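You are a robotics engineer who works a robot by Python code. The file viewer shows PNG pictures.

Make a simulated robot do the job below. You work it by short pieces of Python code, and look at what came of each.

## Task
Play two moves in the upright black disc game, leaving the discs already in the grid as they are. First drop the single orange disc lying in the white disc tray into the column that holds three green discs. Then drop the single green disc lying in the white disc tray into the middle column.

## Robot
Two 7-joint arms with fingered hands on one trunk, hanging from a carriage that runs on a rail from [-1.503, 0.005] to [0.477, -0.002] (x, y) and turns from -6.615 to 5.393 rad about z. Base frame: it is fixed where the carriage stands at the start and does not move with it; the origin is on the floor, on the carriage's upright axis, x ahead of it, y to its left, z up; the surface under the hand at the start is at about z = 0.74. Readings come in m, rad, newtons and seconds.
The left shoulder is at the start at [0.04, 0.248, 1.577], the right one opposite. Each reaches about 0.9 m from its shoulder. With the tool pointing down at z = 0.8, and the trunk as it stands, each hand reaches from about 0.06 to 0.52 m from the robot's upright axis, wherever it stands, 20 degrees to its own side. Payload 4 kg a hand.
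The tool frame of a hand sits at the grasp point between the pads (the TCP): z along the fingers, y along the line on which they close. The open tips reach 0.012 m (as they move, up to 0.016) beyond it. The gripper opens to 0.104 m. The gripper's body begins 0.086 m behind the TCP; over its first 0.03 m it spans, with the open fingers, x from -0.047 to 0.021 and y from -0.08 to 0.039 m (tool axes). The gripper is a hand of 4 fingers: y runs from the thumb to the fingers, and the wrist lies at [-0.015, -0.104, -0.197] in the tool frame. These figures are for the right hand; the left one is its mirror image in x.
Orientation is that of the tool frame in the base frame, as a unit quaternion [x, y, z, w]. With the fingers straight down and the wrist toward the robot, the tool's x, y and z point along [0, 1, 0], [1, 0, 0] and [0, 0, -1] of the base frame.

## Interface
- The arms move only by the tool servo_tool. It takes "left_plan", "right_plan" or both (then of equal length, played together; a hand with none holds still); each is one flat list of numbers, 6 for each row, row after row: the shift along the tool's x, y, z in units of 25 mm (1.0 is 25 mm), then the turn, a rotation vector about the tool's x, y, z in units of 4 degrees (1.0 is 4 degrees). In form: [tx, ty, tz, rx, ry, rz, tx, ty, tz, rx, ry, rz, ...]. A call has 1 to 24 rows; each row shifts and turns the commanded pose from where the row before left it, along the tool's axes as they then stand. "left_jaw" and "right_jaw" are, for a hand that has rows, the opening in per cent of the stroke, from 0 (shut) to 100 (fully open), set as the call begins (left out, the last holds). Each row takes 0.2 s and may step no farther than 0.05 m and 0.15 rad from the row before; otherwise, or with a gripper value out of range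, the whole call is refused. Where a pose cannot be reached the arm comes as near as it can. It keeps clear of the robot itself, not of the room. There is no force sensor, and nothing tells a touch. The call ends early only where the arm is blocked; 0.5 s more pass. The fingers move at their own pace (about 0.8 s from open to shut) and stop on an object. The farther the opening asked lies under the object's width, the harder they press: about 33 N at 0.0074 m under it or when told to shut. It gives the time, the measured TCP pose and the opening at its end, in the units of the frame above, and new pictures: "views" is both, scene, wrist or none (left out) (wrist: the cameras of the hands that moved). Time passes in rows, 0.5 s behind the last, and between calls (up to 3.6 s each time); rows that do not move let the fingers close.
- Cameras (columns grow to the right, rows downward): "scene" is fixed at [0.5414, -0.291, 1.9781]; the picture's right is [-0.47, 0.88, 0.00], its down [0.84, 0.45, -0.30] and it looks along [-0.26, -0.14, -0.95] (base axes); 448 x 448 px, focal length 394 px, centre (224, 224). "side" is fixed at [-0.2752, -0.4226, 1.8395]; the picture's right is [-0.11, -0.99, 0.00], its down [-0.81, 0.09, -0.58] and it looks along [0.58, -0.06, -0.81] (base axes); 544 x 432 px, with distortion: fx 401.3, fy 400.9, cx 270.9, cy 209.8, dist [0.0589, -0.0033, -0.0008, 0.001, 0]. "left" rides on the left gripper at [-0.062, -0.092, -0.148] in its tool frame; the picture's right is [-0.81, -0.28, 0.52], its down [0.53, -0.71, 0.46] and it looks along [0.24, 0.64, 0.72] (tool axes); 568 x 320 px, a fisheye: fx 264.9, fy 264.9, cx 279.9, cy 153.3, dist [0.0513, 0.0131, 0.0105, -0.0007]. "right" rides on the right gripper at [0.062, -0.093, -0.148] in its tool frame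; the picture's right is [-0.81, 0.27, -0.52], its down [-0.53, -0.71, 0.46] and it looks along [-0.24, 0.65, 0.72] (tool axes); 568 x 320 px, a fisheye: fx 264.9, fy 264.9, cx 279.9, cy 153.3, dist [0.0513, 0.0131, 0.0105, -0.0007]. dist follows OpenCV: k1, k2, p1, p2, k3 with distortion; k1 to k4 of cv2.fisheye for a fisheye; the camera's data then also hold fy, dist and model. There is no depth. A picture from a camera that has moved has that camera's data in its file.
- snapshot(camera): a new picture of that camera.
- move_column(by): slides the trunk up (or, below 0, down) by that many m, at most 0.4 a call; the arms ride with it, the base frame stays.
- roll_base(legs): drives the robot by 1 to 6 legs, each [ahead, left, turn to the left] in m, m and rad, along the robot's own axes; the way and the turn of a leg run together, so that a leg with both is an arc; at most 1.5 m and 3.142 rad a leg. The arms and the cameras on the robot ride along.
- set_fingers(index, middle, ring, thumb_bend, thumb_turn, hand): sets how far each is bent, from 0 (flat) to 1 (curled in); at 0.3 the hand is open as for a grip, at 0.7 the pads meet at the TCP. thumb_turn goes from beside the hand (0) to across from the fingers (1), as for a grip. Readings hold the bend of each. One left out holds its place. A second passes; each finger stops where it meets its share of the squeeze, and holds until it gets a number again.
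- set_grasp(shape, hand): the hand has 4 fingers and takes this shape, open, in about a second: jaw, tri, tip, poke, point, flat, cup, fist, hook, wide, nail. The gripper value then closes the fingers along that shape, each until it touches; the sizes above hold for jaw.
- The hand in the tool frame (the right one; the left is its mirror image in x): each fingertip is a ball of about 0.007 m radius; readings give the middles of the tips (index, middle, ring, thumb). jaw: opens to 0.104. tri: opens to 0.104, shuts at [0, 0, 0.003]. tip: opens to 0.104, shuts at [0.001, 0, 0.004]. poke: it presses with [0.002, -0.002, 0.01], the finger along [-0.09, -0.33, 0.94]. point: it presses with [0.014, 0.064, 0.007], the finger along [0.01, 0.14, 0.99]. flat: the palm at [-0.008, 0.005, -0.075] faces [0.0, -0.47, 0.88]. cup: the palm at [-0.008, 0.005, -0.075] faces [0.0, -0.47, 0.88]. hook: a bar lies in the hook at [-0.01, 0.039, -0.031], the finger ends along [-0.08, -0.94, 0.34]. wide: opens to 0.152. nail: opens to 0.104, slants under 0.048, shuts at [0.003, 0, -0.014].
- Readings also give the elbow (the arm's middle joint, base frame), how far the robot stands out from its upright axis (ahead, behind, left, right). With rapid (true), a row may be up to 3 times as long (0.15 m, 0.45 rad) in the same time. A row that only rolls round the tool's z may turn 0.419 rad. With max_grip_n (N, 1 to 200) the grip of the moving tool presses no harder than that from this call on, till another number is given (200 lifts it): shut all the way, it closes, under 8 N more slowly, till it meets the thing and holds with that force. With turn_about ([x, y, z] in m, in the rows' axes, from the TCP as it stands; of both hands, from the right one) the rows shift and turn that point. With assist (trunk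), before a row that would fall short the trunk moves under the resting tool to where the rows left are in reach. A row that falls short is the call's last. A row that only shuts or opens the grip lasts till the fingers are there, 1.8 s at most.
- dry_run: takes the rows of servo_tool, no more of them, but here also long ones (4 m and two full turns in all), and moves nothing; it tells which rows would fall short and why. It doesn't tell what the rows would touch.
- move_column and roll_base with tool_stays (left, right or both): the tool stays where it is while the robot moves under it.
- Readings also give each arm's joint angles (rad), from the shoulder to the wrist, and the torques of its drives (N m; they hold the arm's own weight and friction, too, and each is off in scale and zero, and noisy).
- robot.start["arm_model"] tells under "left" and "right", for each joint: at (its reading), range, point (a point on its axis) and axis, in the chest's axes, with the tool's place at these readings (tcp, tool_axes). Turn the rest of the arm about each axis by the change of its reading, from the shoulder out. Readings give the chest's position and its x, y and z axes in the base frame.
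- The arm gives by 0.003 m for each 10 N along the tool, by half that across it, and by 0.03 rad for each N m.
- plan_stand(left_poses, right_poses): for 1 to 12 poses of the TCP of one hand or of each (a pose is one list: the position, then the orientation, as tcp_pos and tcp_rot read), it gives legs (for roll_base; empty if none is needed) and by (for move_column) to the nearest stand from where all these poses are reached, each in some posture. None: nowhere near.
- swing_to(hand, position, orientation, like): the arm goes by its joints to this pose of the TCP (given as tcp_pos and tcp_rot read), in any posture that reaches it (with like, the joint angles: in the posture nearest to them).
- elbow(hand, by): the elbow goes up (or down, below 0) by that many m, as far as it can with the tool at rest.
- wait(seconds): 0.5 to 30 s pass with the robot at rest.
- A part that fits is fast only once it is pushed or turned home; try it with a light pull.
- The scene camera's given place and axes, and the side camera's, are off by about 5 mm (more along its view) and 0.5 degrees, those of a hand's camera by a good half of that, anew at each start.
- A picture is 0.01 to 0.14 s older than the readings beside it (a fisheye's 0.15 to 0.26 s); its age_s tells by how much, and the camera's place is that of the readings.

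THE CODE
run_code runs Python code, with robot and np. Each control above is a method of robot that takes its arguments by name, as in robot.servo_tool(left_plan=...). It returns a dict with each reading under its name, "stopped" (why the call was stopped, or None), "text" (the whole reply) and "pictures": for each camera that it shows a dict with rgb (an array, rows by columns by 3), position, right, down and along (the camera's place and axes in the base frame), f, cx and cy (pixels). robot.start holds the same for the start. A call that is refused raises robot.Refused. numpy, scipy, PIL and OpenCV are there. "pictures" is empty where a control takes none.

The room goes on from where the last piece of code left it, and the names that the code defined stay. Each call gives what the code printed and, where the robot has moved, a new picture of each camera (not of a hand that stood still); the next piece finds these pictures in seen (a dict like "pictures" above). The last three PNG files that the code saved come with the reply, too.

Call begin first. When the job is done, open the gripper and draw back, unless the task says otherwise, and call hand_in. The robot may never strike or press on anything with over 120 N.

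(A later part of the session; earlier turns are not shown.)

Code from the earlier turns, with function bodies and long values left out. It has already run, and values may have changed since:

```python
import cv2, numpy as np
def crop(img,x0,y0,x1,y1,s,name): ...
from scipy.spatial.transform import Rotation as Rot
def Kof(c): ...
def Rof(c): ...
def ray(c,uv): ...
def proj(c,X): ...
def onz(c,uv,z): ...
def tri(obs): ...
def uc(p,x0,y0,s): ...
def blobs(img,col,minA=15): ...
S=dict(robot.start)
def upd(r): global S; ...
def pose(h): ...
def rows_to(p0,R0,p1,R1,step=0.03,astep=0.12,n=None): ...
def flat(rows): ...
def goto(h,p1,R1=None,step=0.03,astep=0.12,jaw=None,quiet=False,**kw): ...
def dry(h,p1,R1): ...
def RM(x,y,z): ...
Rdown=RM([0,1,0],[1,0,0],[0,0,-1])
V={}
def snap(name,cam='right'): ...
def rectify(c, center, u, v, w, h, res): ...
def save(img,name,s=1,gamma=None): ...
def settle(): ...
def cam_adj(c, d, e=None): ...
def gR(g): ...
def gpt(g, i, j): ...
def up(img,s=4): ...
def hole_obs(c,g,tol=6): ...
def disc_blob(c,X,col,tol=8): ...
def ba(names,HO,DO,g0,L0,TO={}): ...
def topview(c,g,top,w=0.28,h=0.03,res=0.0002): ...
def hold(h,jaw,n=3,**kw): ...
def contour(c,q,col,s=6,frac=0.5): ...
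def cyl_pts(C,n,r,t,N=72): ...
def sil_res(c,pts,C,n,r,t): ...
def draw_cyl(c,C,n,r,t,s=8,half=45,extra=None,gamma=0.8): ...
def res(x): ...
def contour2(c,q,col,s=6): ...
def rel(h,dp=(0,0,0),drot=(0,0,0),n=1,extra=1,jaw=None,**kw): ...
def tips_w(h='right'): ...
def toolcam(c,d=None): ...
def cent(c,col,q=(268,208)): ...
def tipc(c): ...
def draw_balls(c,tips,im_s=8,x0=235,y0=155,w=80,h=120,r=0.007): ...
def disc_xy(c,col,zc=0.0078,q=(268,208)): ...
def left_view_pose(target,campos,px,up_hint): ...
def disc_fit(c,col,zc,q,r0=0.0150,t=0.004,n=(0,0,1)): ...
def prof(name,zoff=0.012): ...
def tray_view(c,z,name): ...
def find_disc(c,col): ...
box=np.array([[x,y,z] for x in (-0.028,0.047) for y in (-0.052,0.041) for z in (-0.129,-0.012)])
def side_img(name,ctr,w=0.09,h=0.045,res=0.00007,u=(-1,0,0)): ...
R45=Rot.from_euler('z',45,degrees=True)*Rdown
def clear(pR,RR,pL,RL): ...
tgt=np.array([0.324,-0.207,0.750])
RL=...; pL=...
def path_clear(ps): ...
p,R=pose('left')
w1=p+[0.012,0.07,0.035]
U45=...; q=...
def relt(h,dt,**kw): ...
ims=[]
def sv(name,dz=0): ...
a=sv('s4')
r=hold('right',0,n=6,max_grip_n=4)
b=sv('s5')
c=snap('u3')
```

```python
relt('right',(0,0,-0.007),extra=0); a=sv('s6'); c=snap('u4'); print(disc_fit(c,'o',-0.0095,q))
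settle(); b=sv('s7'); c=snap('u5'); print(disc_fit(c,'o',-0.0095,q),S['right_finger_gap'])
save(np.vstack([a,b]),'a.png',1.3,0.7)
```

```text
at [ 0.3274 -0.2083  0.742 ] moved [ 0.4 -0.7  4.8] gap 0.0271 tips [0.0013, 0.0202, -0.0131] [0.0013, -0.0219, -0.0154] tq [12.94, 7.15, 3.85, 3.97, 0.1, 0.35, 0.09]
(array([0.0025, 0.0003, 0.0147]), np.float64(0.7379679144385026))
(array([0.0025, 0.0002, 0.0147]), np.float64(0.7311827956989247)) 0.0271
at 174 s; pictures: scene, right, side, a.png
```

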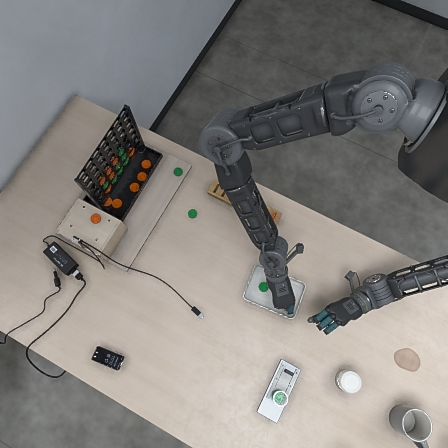

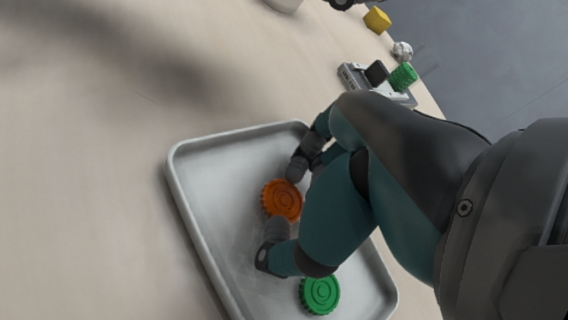

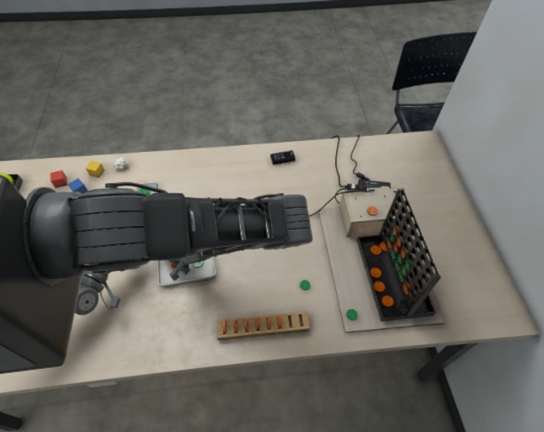

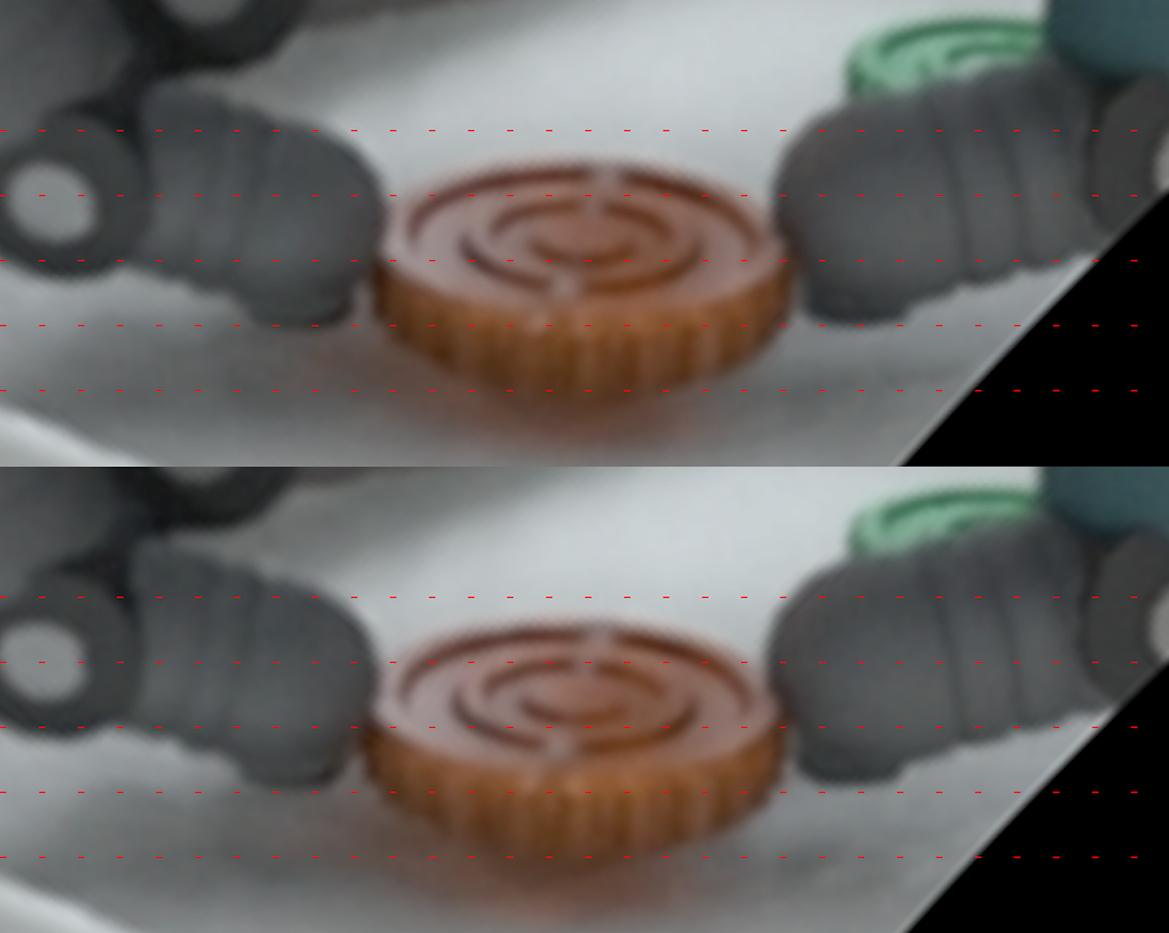

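```python
def shift(c1,c2,x0=258,y0=176,w=44,h=42):
    f=lambda c:(lambda I:((I[...,0]-I[...,2]) if COL=='o' else (I[...,1]-I[...,0]))/(I.sum(2)+30))(c['rgb'].astype(np.float32))[y0:y0+h,x0:x0+w].astype(np.float32)
    a,b=f(c1),f(c2); M=np.eye(2,3,dtype=np.float32)
    try: cc,M=cv2.findTransformECC(a,b,M,cv2.MOTION_TRANSLATION,(3,100,1e-6),None,1); return M[:,2].round(2)
    except Exception as e: return None
COL='o'
print(shift(V['u3'],V['u4']),shift(V['u4'],V['u5']))
for i in range(3):
    upd(robot.wait(seconds=3)); c=snap('u6_%d'%i); print(shift(V['u5'],c),disc_fit(c,'o',-0.0095,q),S['right_finger_gap'],S['right_fingertips'][0],S['right_fingertips'][3])
save(np.vstack([b,sv('s8')]),'a.png',1.3,0.7)
```

```text
[-1.08  0.56] [-0.1   0.11]
[ 0.   -0.02] (array([0.0025, 0.0002, 0.0147]), np.float64(0.7204301075268817)) 0.0271 [0.0013, 0.0202, -0.0131] [0.0013, -0.0219, -0.0154]
[ 0.01 -0.01] (array([0.0025, 0.0002, 0.0147]), np.float64(0.7311827956989247)) 0.0271 [0.0013, 0.0202, -0.0131] [0.0013, -0.0219, -0.0154]
[-0.06 -0.08] (array([0.0024, 0.0002, 0.0149]), np.float64(0.7407407407407407)) 0.0272 [0.0013, 0.0202, -0.0131] [0.0013, -0.0219, -0.0154]
at 183 s; pictures: scene, side, a.png
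```

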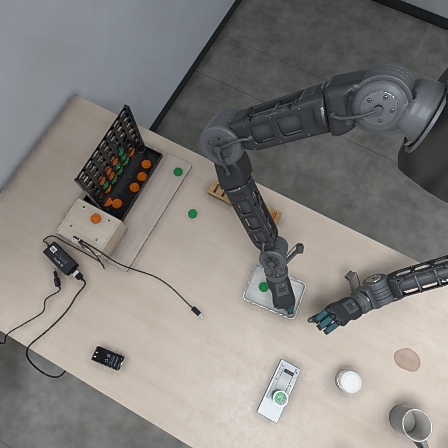

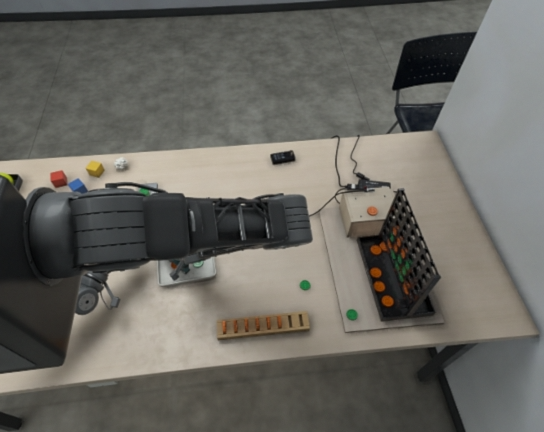

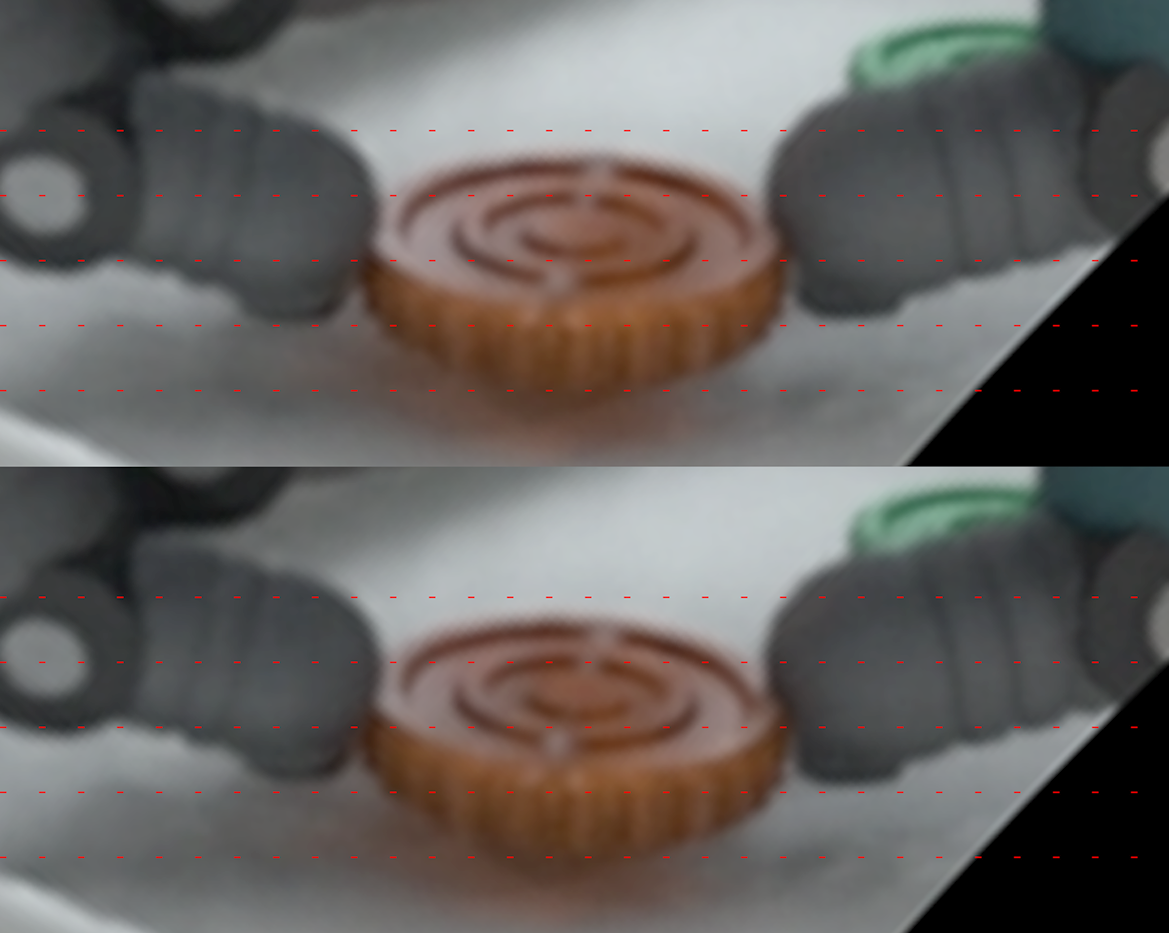

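```python
relt('right',(0,0,-0.010),n=3); settle(); c=snap('u7'); print(shift(V['u5'],c))
tc=toolcam(c)
b=[x for x in blobs(c['rgb'],'g',300)]; print(b)
zg=pose('right')[0][2]-0.7473
xg,fr=disc_fit(c,'g',zg,b[-1][0]); xo,_=disc_fit(c,'o',-0.0085,q)
print(zg,xg,fr,xo)
p,R=pose('right'); G=p+R.apply(np.r_[xg[:2],zg]); print('green',G)
dG=R.apply(np.r_[xg[:2]-xo[:2],0]); print(dG)
```

```text
at [ 0.3271 -0.2075  0.7516] moved [-0.4  0.5  9.5] gap 0.0272 tips [0.0013, 0.0202, -0.0131] [0.0013, -0.0219, -0.0154] tq [12.85, 8.39, 3.76, 4.23, 0.13, 0.26, 0.12]
[0.02 0.14]
[(array([397.4,  81. ]), array([383,  67,  29,  29, 486], dtype=int32)), (array([311.7, 294.4]), array([ 293,  275,   38,   41, 1225], dtype=int32))]
0.0041999999999999815 [-0.0466 -0.0447  0.0148] 0.7717391304347826 [0.002  0.0007 0.0149]
green [ 0.3282 -0.2719  0.7473]
[ 0.002  -0.0664 -0.    ]
at 184 s; pictures: scene, right, side
```

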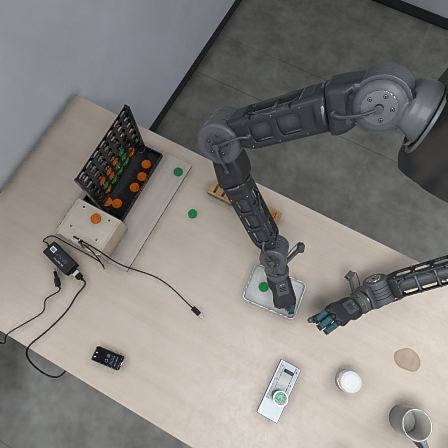

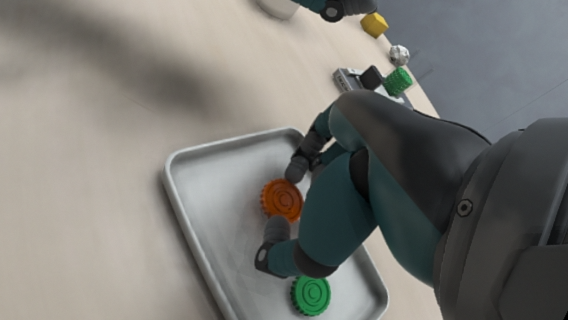

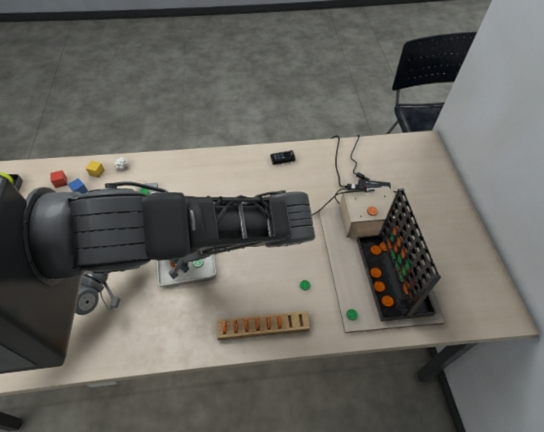

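```python
rel('right',(0.0015,-0.0655,0),n=10); 
tgt=np.array([0.328,-0.272,0.755])
cp=tgt+[-0.66*0.17,0.75*0.17,0.07]
pL,RL=left_view_pose(tgt,cp,(495,180),[[0,1,0],[0,0,1]])
print(pL,'low',(pL+RL.apply(box))[:,2].min(),[clear(np.r_[tgt[:2],z],R45,pL,RL) for z in (0.738,0.76,0.79,0.83)],path_clear([pose('left'),(pL,RL)]))
r=dry('left',pL,RL)
if 'every row' in r['text']: goto('left',pL,RL,step=0.02)
settle(); c=snap('u8'); print(shift(V['u5'],c))
save(sv('s9'),'a.png',1.5,0.7); save(c['rgb'][160:260,230:330],'b.png',8,0.8)
```

```text
at [ 0.3283 -0.2746  0.7533] moved [  1.2 -67.2   1.8] gap 0.0272 tips [0.0013, 0.0202, -0.0131] [0.0013, -0.0219, -0.0154] tq [10.92, 9.29, 4.25, 3.12, 0.05, 0.4, 0.12]
[ 0.3984 -0.1815  0.8366] low 0.7940332283964484 [np.float64(0.039), np.float64(0.031), np.float64(0.019), np.float64(0.011)] 0.037
every row is in reach
left fingertips at the last pose, as now bent (base frame): [[0.347, -0.164, 0.861], [0.355, -0.15, 0.863], [0.357, -0.134, 0.866], [0.379, -0.198, 0.858]]
left at [ 0.3969 -0.181   0.8362] err [-0.0015  0.0005 -0.0004] rot err deg [-0.   -0.11 -0.19] gap 0.096
[-0.36  0.08]
at 188 s; pictures: scene, right, left, side, a.png, b.png
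```

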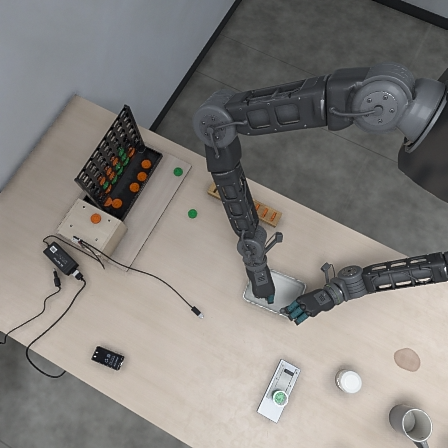

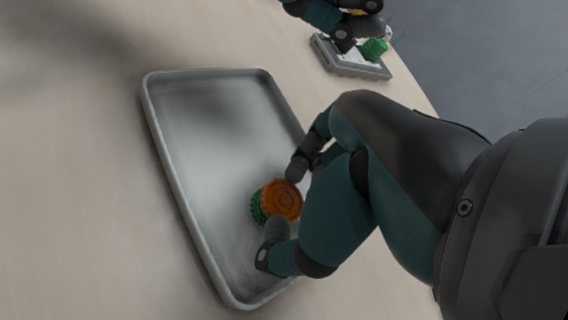

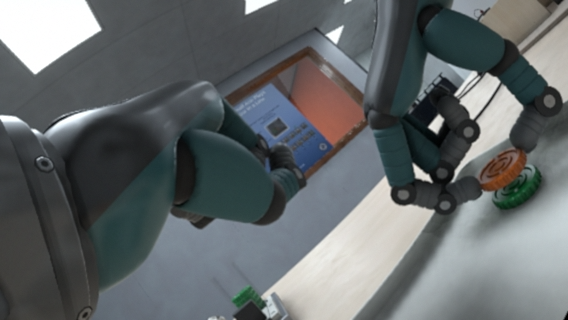

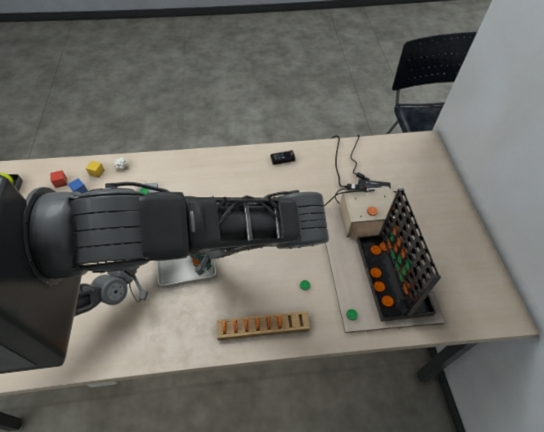

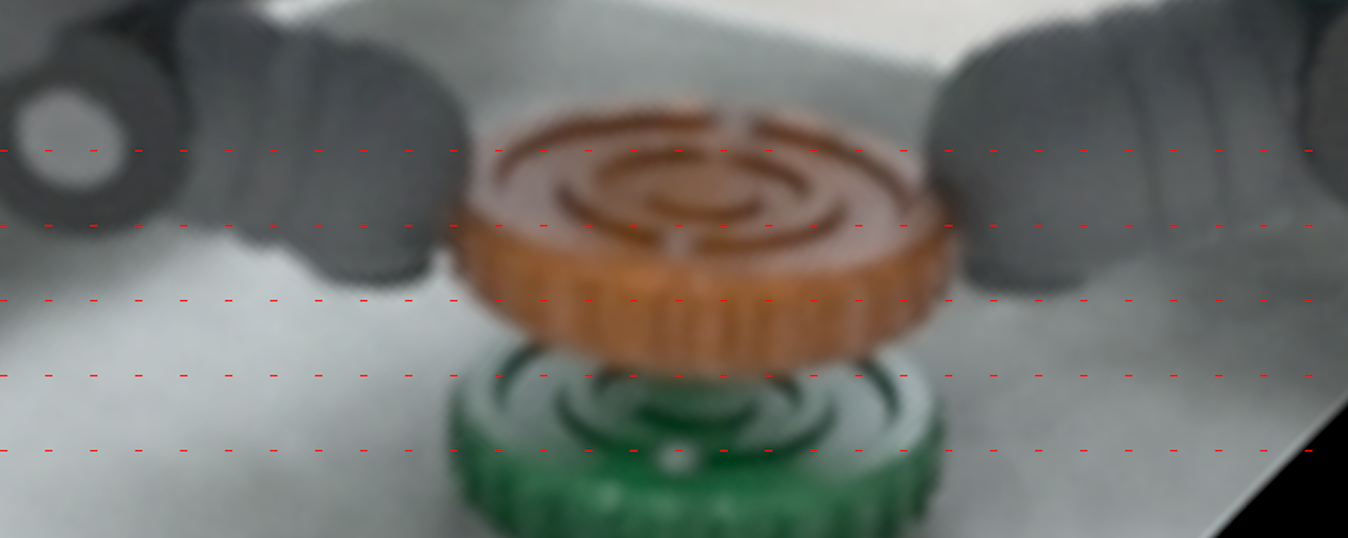

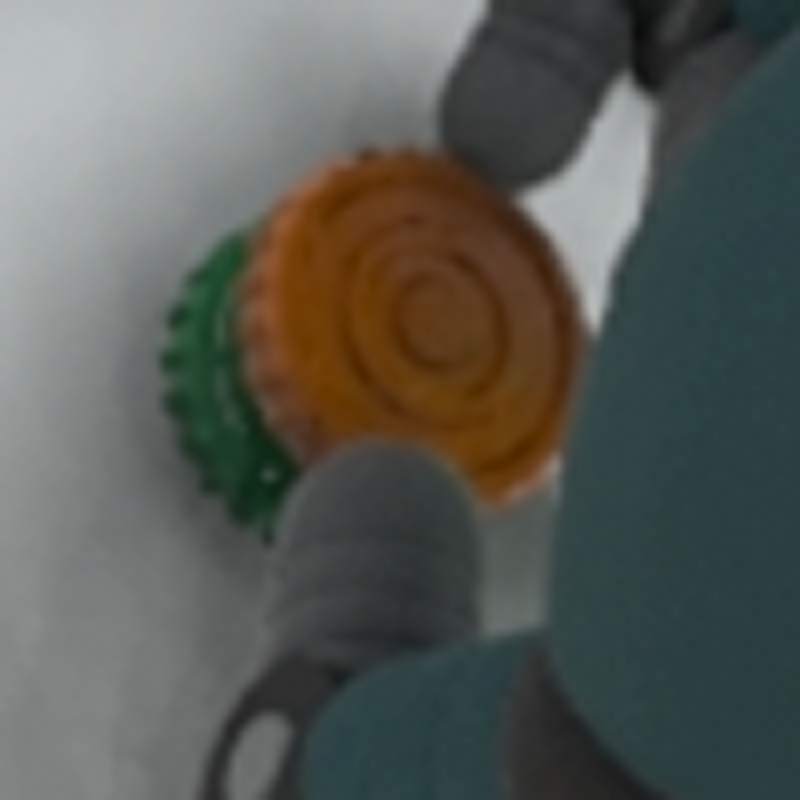

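```python
rel('right',(0,0.0005,-0.0065),n=3); a=sv('s10',-0.003)
rel('right',(0,0,-0.0015),n=1); b=sv('s11',-0.003); c=snap('u9'); print(shift(V['u8'],c))
save(np.vstack([a,b]),'a.png',1.3,0.7)
```

```text
at [ 0.3297 -0.2739  0.7447] moved [ 1.5  0.4 -8.4] gap 0.0272 tips [0.0013, 0.0202, -0.0131] [0.0013, -0.0219, -0.0154] tq [11.63, 10.55, 3.99, 2.98, 0.14, 0.46, 0.16]
at [ 0.3284 -0.2739  0.744 ] moved [-1.3  0.  -0.7] gap 0.0271 tips [0.0013, 0.0202, -0.0131] [0.0013, -0.0219, -0.0154] tq [11.65, 9.21, 3.45, 2.93, 0.27, 0.31, 0.09]
[ 0.09 -0.18]
at 190 s; pictures: scene, right, side, a.png
```

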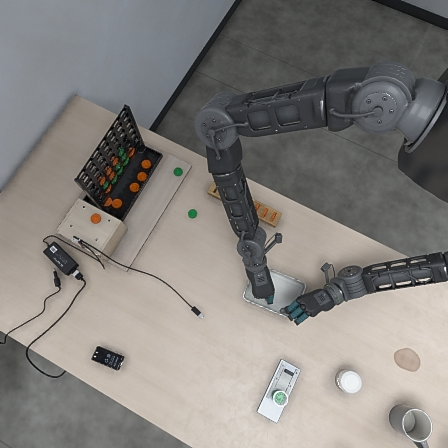

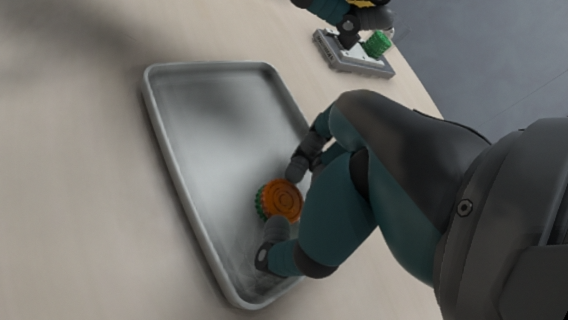

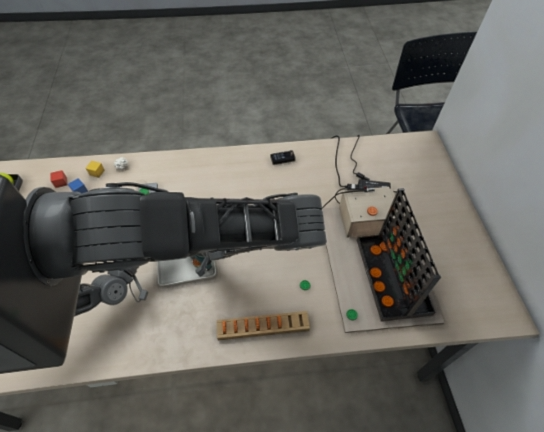

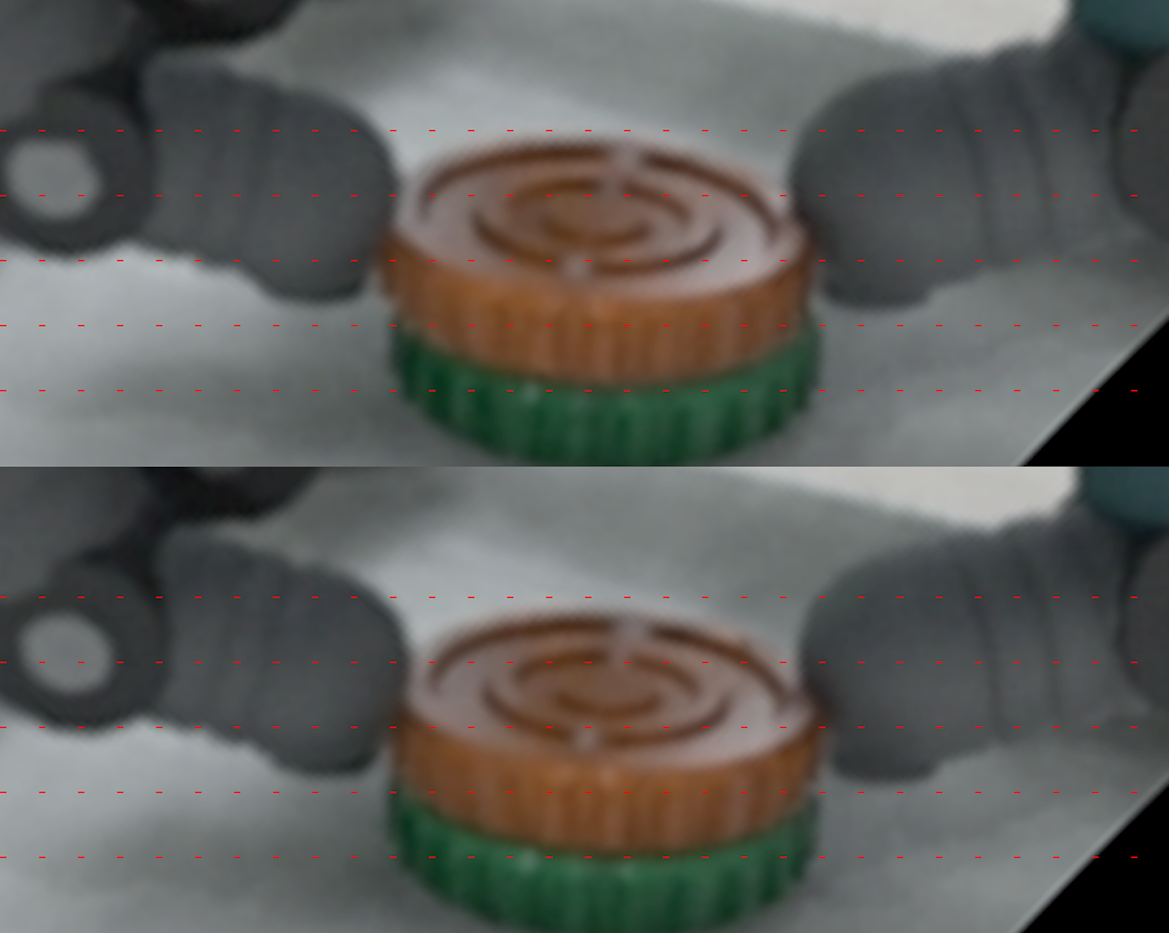

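```python
hold('right',37,n=4); 
rel('right',(0,0,0.04),n=5)
rel('left',(-0.005,0.025,0.005),n=2)
upd(robot.set_grasp(shape='tip',hand='right')); hold('right',41,n=6,max_grip_n=20)
rel('left',(0.005,-0.025,-0.005),n=2)
# disc wanted at tool x=+0.003
Dx=np.array([0.3282,-0.2725,0])
goto('right',Dx-R45.apply([0.003,0,0])+[0,0,0.762],R45,step=0.006); settle(); c=snap('v0')
q=(270,208); zc=pose('right')[0][2]-0.7538
print(zc,disc_fit(c,'o',zc,q),S['right_fingertips'])
save(sv('s12',-0.003),'a.png',1.5,0.7); save(draw_balls(toolcam(c),np.array(S['right_fingertips'])[[0,3]],x0=215,y0=150,w=110,h=130,im_s=6),'b.png')
```

```text
at [ 0.3304 -0.2729  0.7841] moved [ 2.2  0.9 40.4] gap 0.038 tips [0.0016, 0.0259, -0.0143] [0.0017, -0.0266, -0.0153] tq [12.14, 9.57, 3.99, 3.46, 0.21, 0.38, 0.1]
at [ 0.3922 -0.1567  0.842 ] moved [-4.8 24.4  5.6] gap 0.096 tips [-0.0066, -0.0056, -0.0576] [-0.0188, 0.0183, -0.0196] tq [4.26, -8.86, -0.03, 7.28, -0.34, 1.12, 0.07]
at [ 0.3987 -0.1817  0.8367] moved [  6.4 -24.9  -5.4] gap 0.096 tips [-0.0066, -0.0056, -0.0576] [-0.0188, 0.0183, -0.0196] tq [5.09, -8.81, 1.26, 7.78, -0.36, 0.91, 0.03]
right at [ 0.329  -0.2759  0.7617] err [-0.0013 -0.0013 -0.0003] rot err deg [-0.27  0.24 -0.28] gap 0.0404
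0.008000000000000007 (array([0.0035, 0.0019, 0.0146]), np.float64(0.9252873563218391)) [[-0.0005, 0.0288, 0.0042], [-0.009, -0.0038, -0.0469], [-0.0243, -0.0072, -0.0564], [0.0007, -0.0291, 0.003]]
at 200 s; pictures: scene, right, side, a.png, b.png
```

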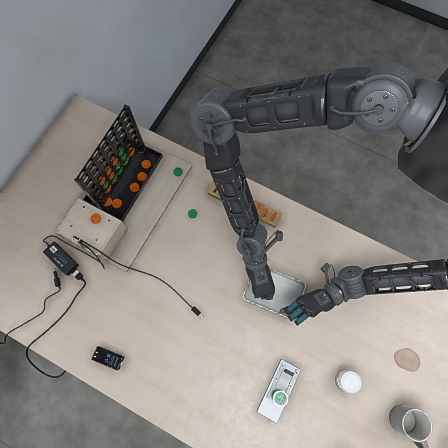

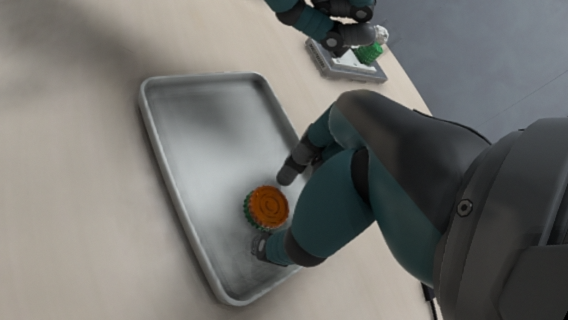

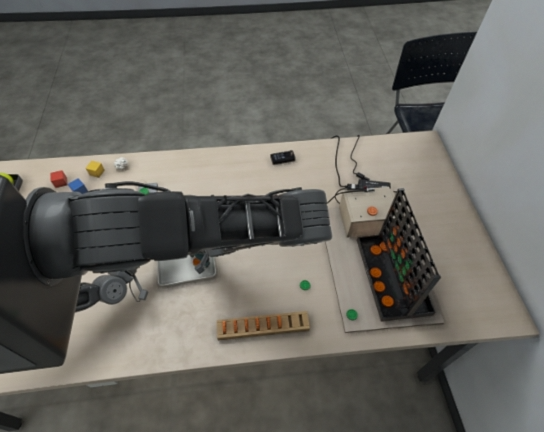

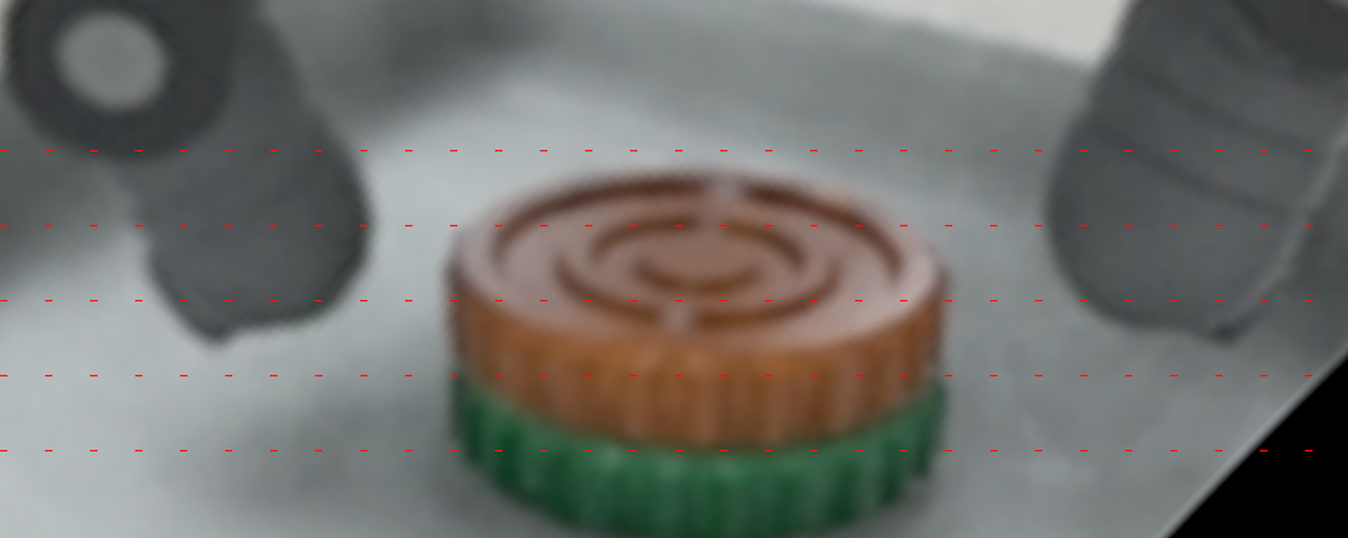

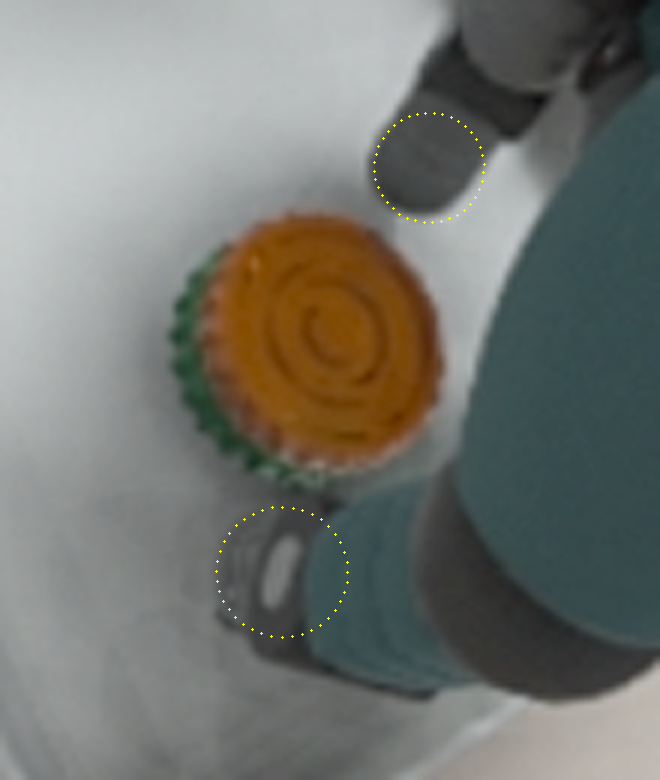

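```python
relt('right',(0.0003,0.0013,0.0038),n=2); a=sv('s13',-0.003); c=snap('v1'); print(disc_fit(c,'o',0.0045,q))
r=hold('right',0,n=6,max_grip_n=5); print(S['right_finger_gap'],S['right_fingertips'],S['right_bend'],S['right_joint torques'],pose('right')[0])
b=sv('s14',-0.003); c=snap('v2'); print(disc_fit(c,'o',0.0045,q))
save(np.vstack([a,b]),'a.png',1.3,0.7)
```

```text
at [ 0.3291 -0.2737  0.7579] moved [-0.8  2.  -3.9] gap 0.0404 tips [-0.0005, 0.0288, 0.0042] [0.0007, -0.0291, 0.003] tq [11.22, 9.62, 4.34, 2.93, 0.0, 0.28, 0.14]
(array([0.0031, 0.0009, 0.0149]), np.float64(0.9))
0.0291 [[0.0007, 0.0216, 0.0041], [-0.008, -0.0031, -0.0556], [-0.0242, -0.0058, -0.063], [0.0001, -0.0214, 0.0034]] [0.59, 0.99, 1.0, 0.6, 1.0] [11.5, 9.57, 4.02, 3.39, 0.09, 0.36, 0.15] [ 0.3291 -0.2738  0.758 ]
(array([0.0026, 0.0024, 0.0148]), np.float64(0.7570621468926554))
at 203 s; pictures: scene, right, side, a.png
```

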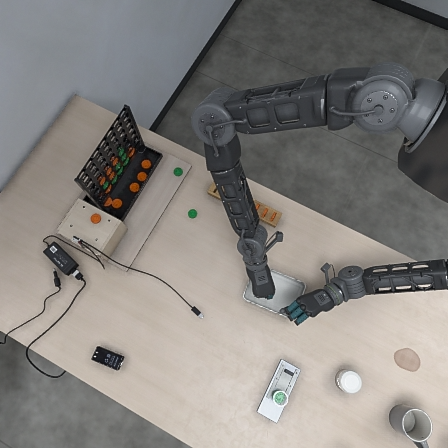

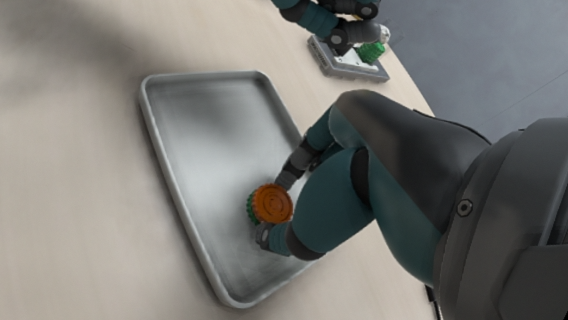

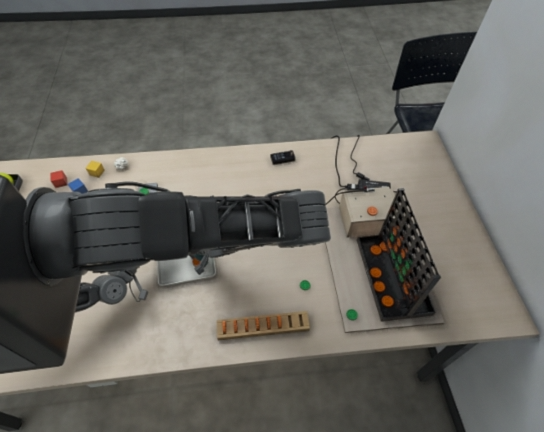

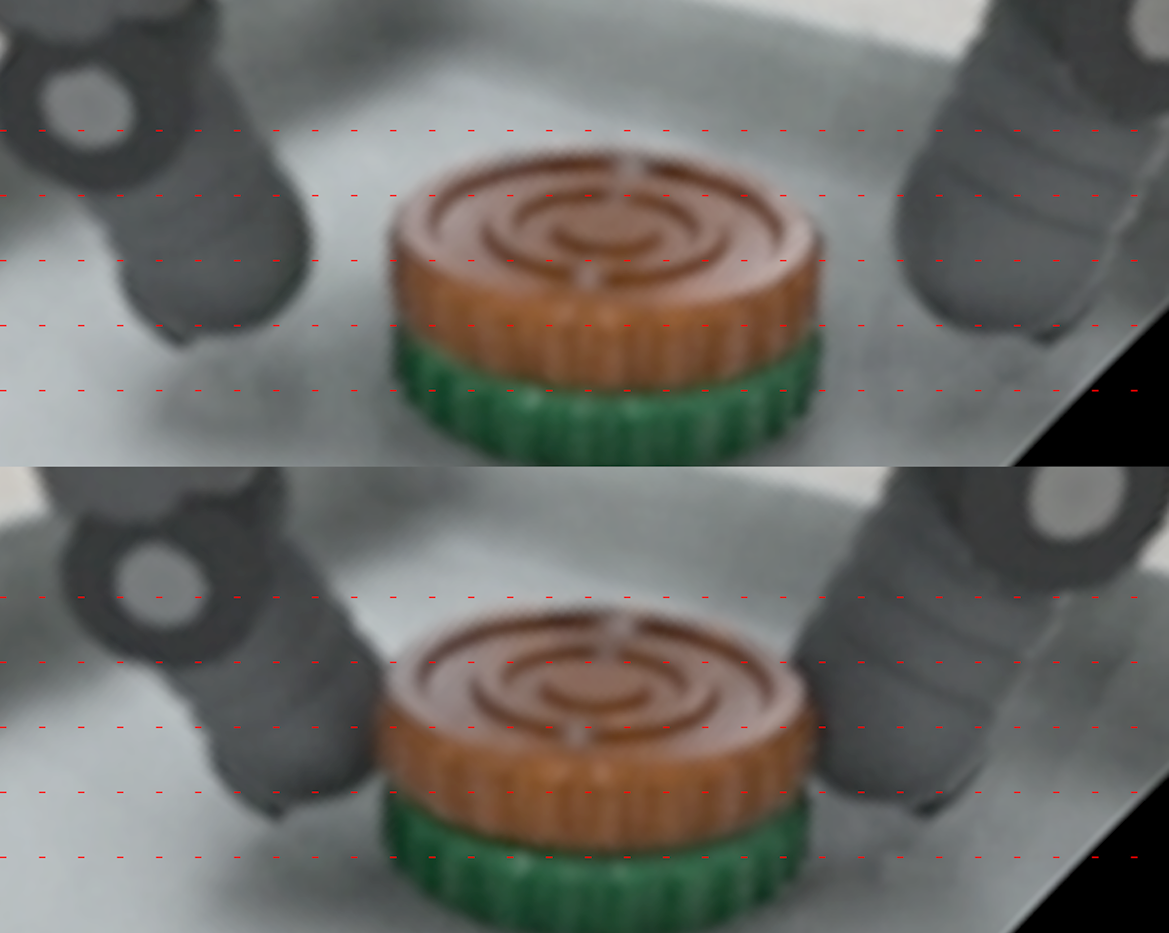

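```python
rel('right',(0,0,0.010),n=3); settle(); a=sv('s15',0.002); c=snap('v3'); print(shift(V['v2'],c,250,178,48,50),disc_fit(c,'o',0.004,q))
upd(robot.wait(seconds=3)); b=sv('s16',0.002); c=snap('v4'); print(shift(V['v3'],c,250,178,48,50),S['right_finger_gap'])
save(np.vstack([a,b]),'a.png',1.3,0.7)
```

```text
at [ 0.3285 -0.2733  0.7691] moved [-0.6  0.5 11.1] gap 0.0291 tips [0.0007, 0.0216, 0.0041] [0.0001, -0.0214, 0.0034] tq [12.04, 10.21, 3.8, 3.36, 0.22, 0.31, 0.1]
[ 0.03 -0.14] (array([0.0028, 0.0022, 0.0147]), np.float64(0.764367816091954))
[ 0.12 -1.02] 0.0298
at 208 s; pictures: scene, right, side, a.png
```

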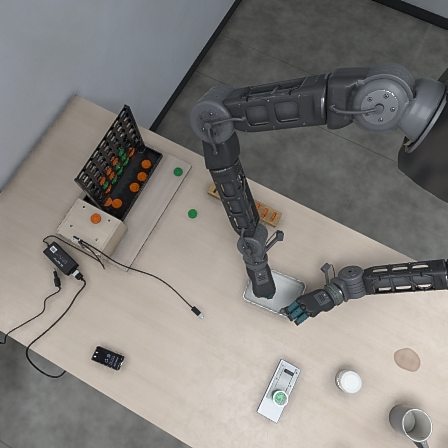

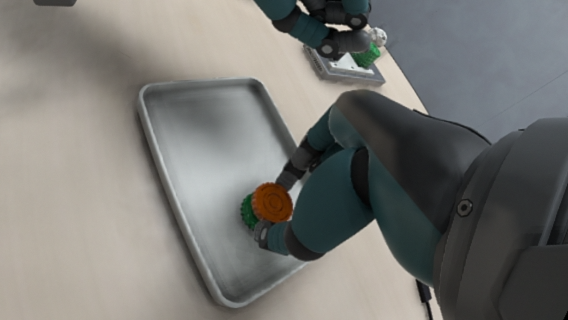

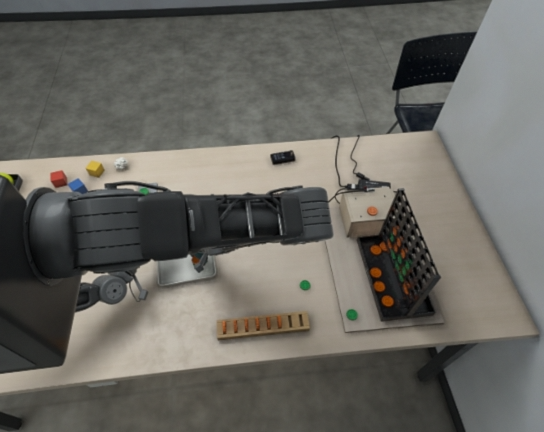

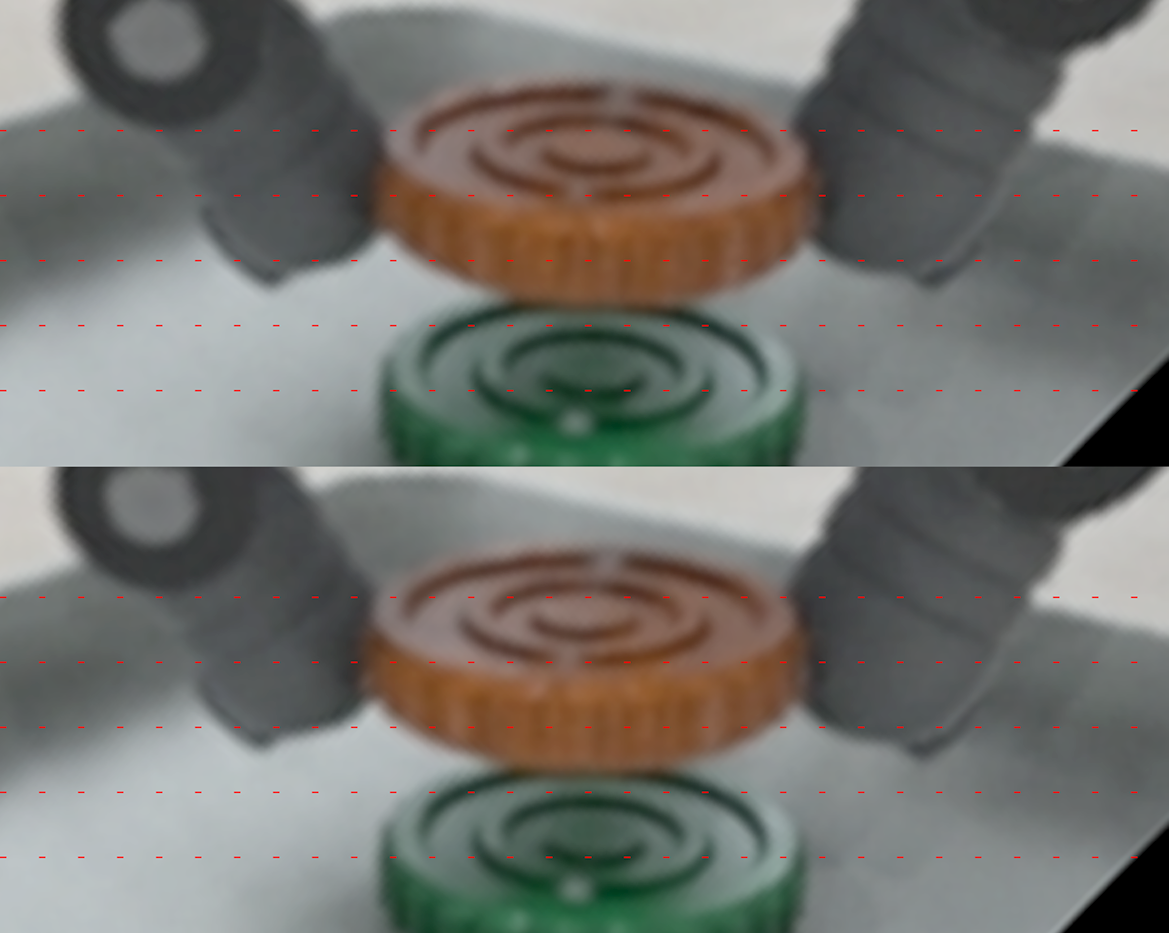

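```python
for i in range(4):
    upd(robot.wait(seconds=3)); c=snap('v5'); print(shift(V['v4'],c,250,178,48,50),S['right_finger_gap'],S['right_fingertips'][0],S['right_fingertips'][3],disc_fit(c,'o',0.004,q))
save(np.vstack([b,sv('s17',0.002)]),'a.png',1.3,0.7)
```

```text
[0.08 1.3 ] 0.0281 [0.0005, 0.0222, 0.0039] [0.0001, -0.0212, 0.0031] (array([0.0026, 0.0023, 0.0146]), np.float64(0.7528735632183908))
[0.08 1.29] 0.0281 [0.0005, 0.0222, 0.0039] [0.0001, -0.0212, 0.0031] (array([0.0027, 0.0023, 0.0146]), np.float64(0.7471264367816092))
[0.15 1.36] 0.0287 [0.0005, 0.0222, 0.0039] [0.0001, -0.0212, 0.0031] (array([0.0026, 0.0022, 0.0146]), np.float64(0.7329545454545454))
[0.65 2.02] 0.0286 [0.0005, 0.0222, 0.0039] [0.0001, -0.0212, 0.0031] (array([0.0022, 0.002 , 0.0146]), np.float64(0.7714285714285715))
at 220 s; pictures: scene, side, a.png
```

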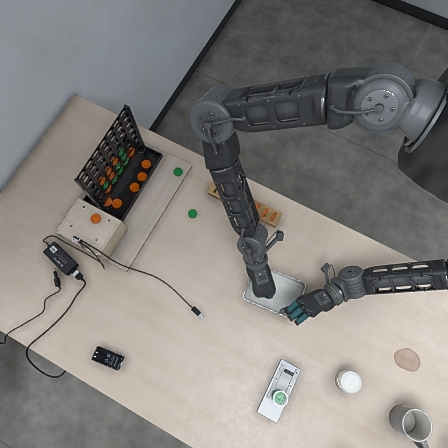

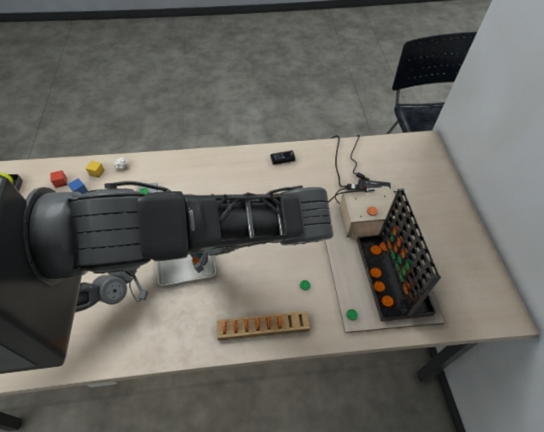

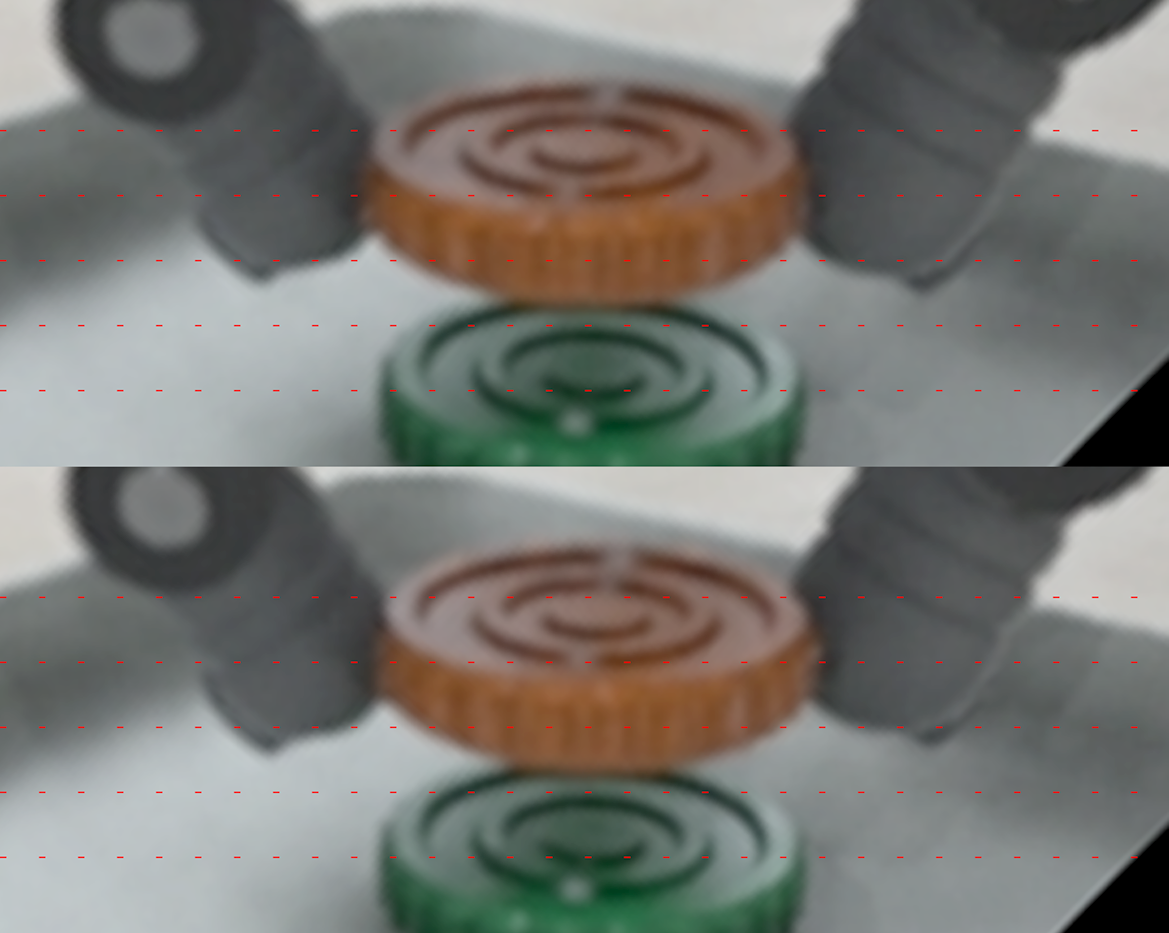

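```python
hold('right',0,n=4,max_grip_n=8)
for i in range(3):
    upd(robot.wait(seconds=2)); c=snap('v6'); print(shift(V['v4'],c,250,178,48,50),S['right_finger_gap'],S['right_fingertips'][0],S['right_fingertips'][3],disc_fit(c,'o',0.004,q))
save(sv('s18',0.002),'a.png',1.3,0.7)
goto('left',pose('left')[0]+[0.0,0.10,0.10],step=0.025)
goto('right',[0.33,-0.27,0.86],R45,step=0.012)
goto('right',[0.33,-0.27,0.90],Rdown,step=0.012,astep=0.08); settle(); c=snap('v7'); print(shift(V['v6'],c,250,178,48,50),disc_fit(c,'o',0.004,q))
```

```text
[0.01 1.59] 0.0284 [0.0002, 0.021, 0.0037] [0.0005, -0.0207, 0.0028] (array([0.0027, 0.002 , 0.0146]), np.float64(0.8057142857142857))
[-0.76  1.19] 0.0283 [0.0002, 0.021, 0.0037] [0.0005, -0.0207, 0.0028] (array([0.0032, 0.0017, 0.0146]), np.float64(0.7828571428571428))
[-0.76  1.21] 0.0283 [0.0002, 0.021, 0.0037] [0.0005, -0.0207, 0.0028] (array([0.0032, 0.0016, 0.0147]), np.float64(0.7784090909090909))
left at [ 0.3975 -0.0816  0.9375] err [-0.0011  0.      0.001 ] rot err deg [-0.04  0.09 -0.04] gap 0.096
right at [ 0.3303 -0.2722  0.8587] err [ 0.0003 -0.0022 -0.0013] rot err deg [ 0.27 -0.24  0.23] gap 0.0281
right at [ 0.3291 -0.2683  0.9003] err [-0.0009  0.0017  0.0003] rot err deg [ 0.    0.   -0.16] gap 0.0281
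[ 0.94 -0.14] (array([0.0026, 0.0022, 0.0149]), np.float64(0.7752808988764045))
at 233 s; pictures: scene, right, left, side, a.png
```

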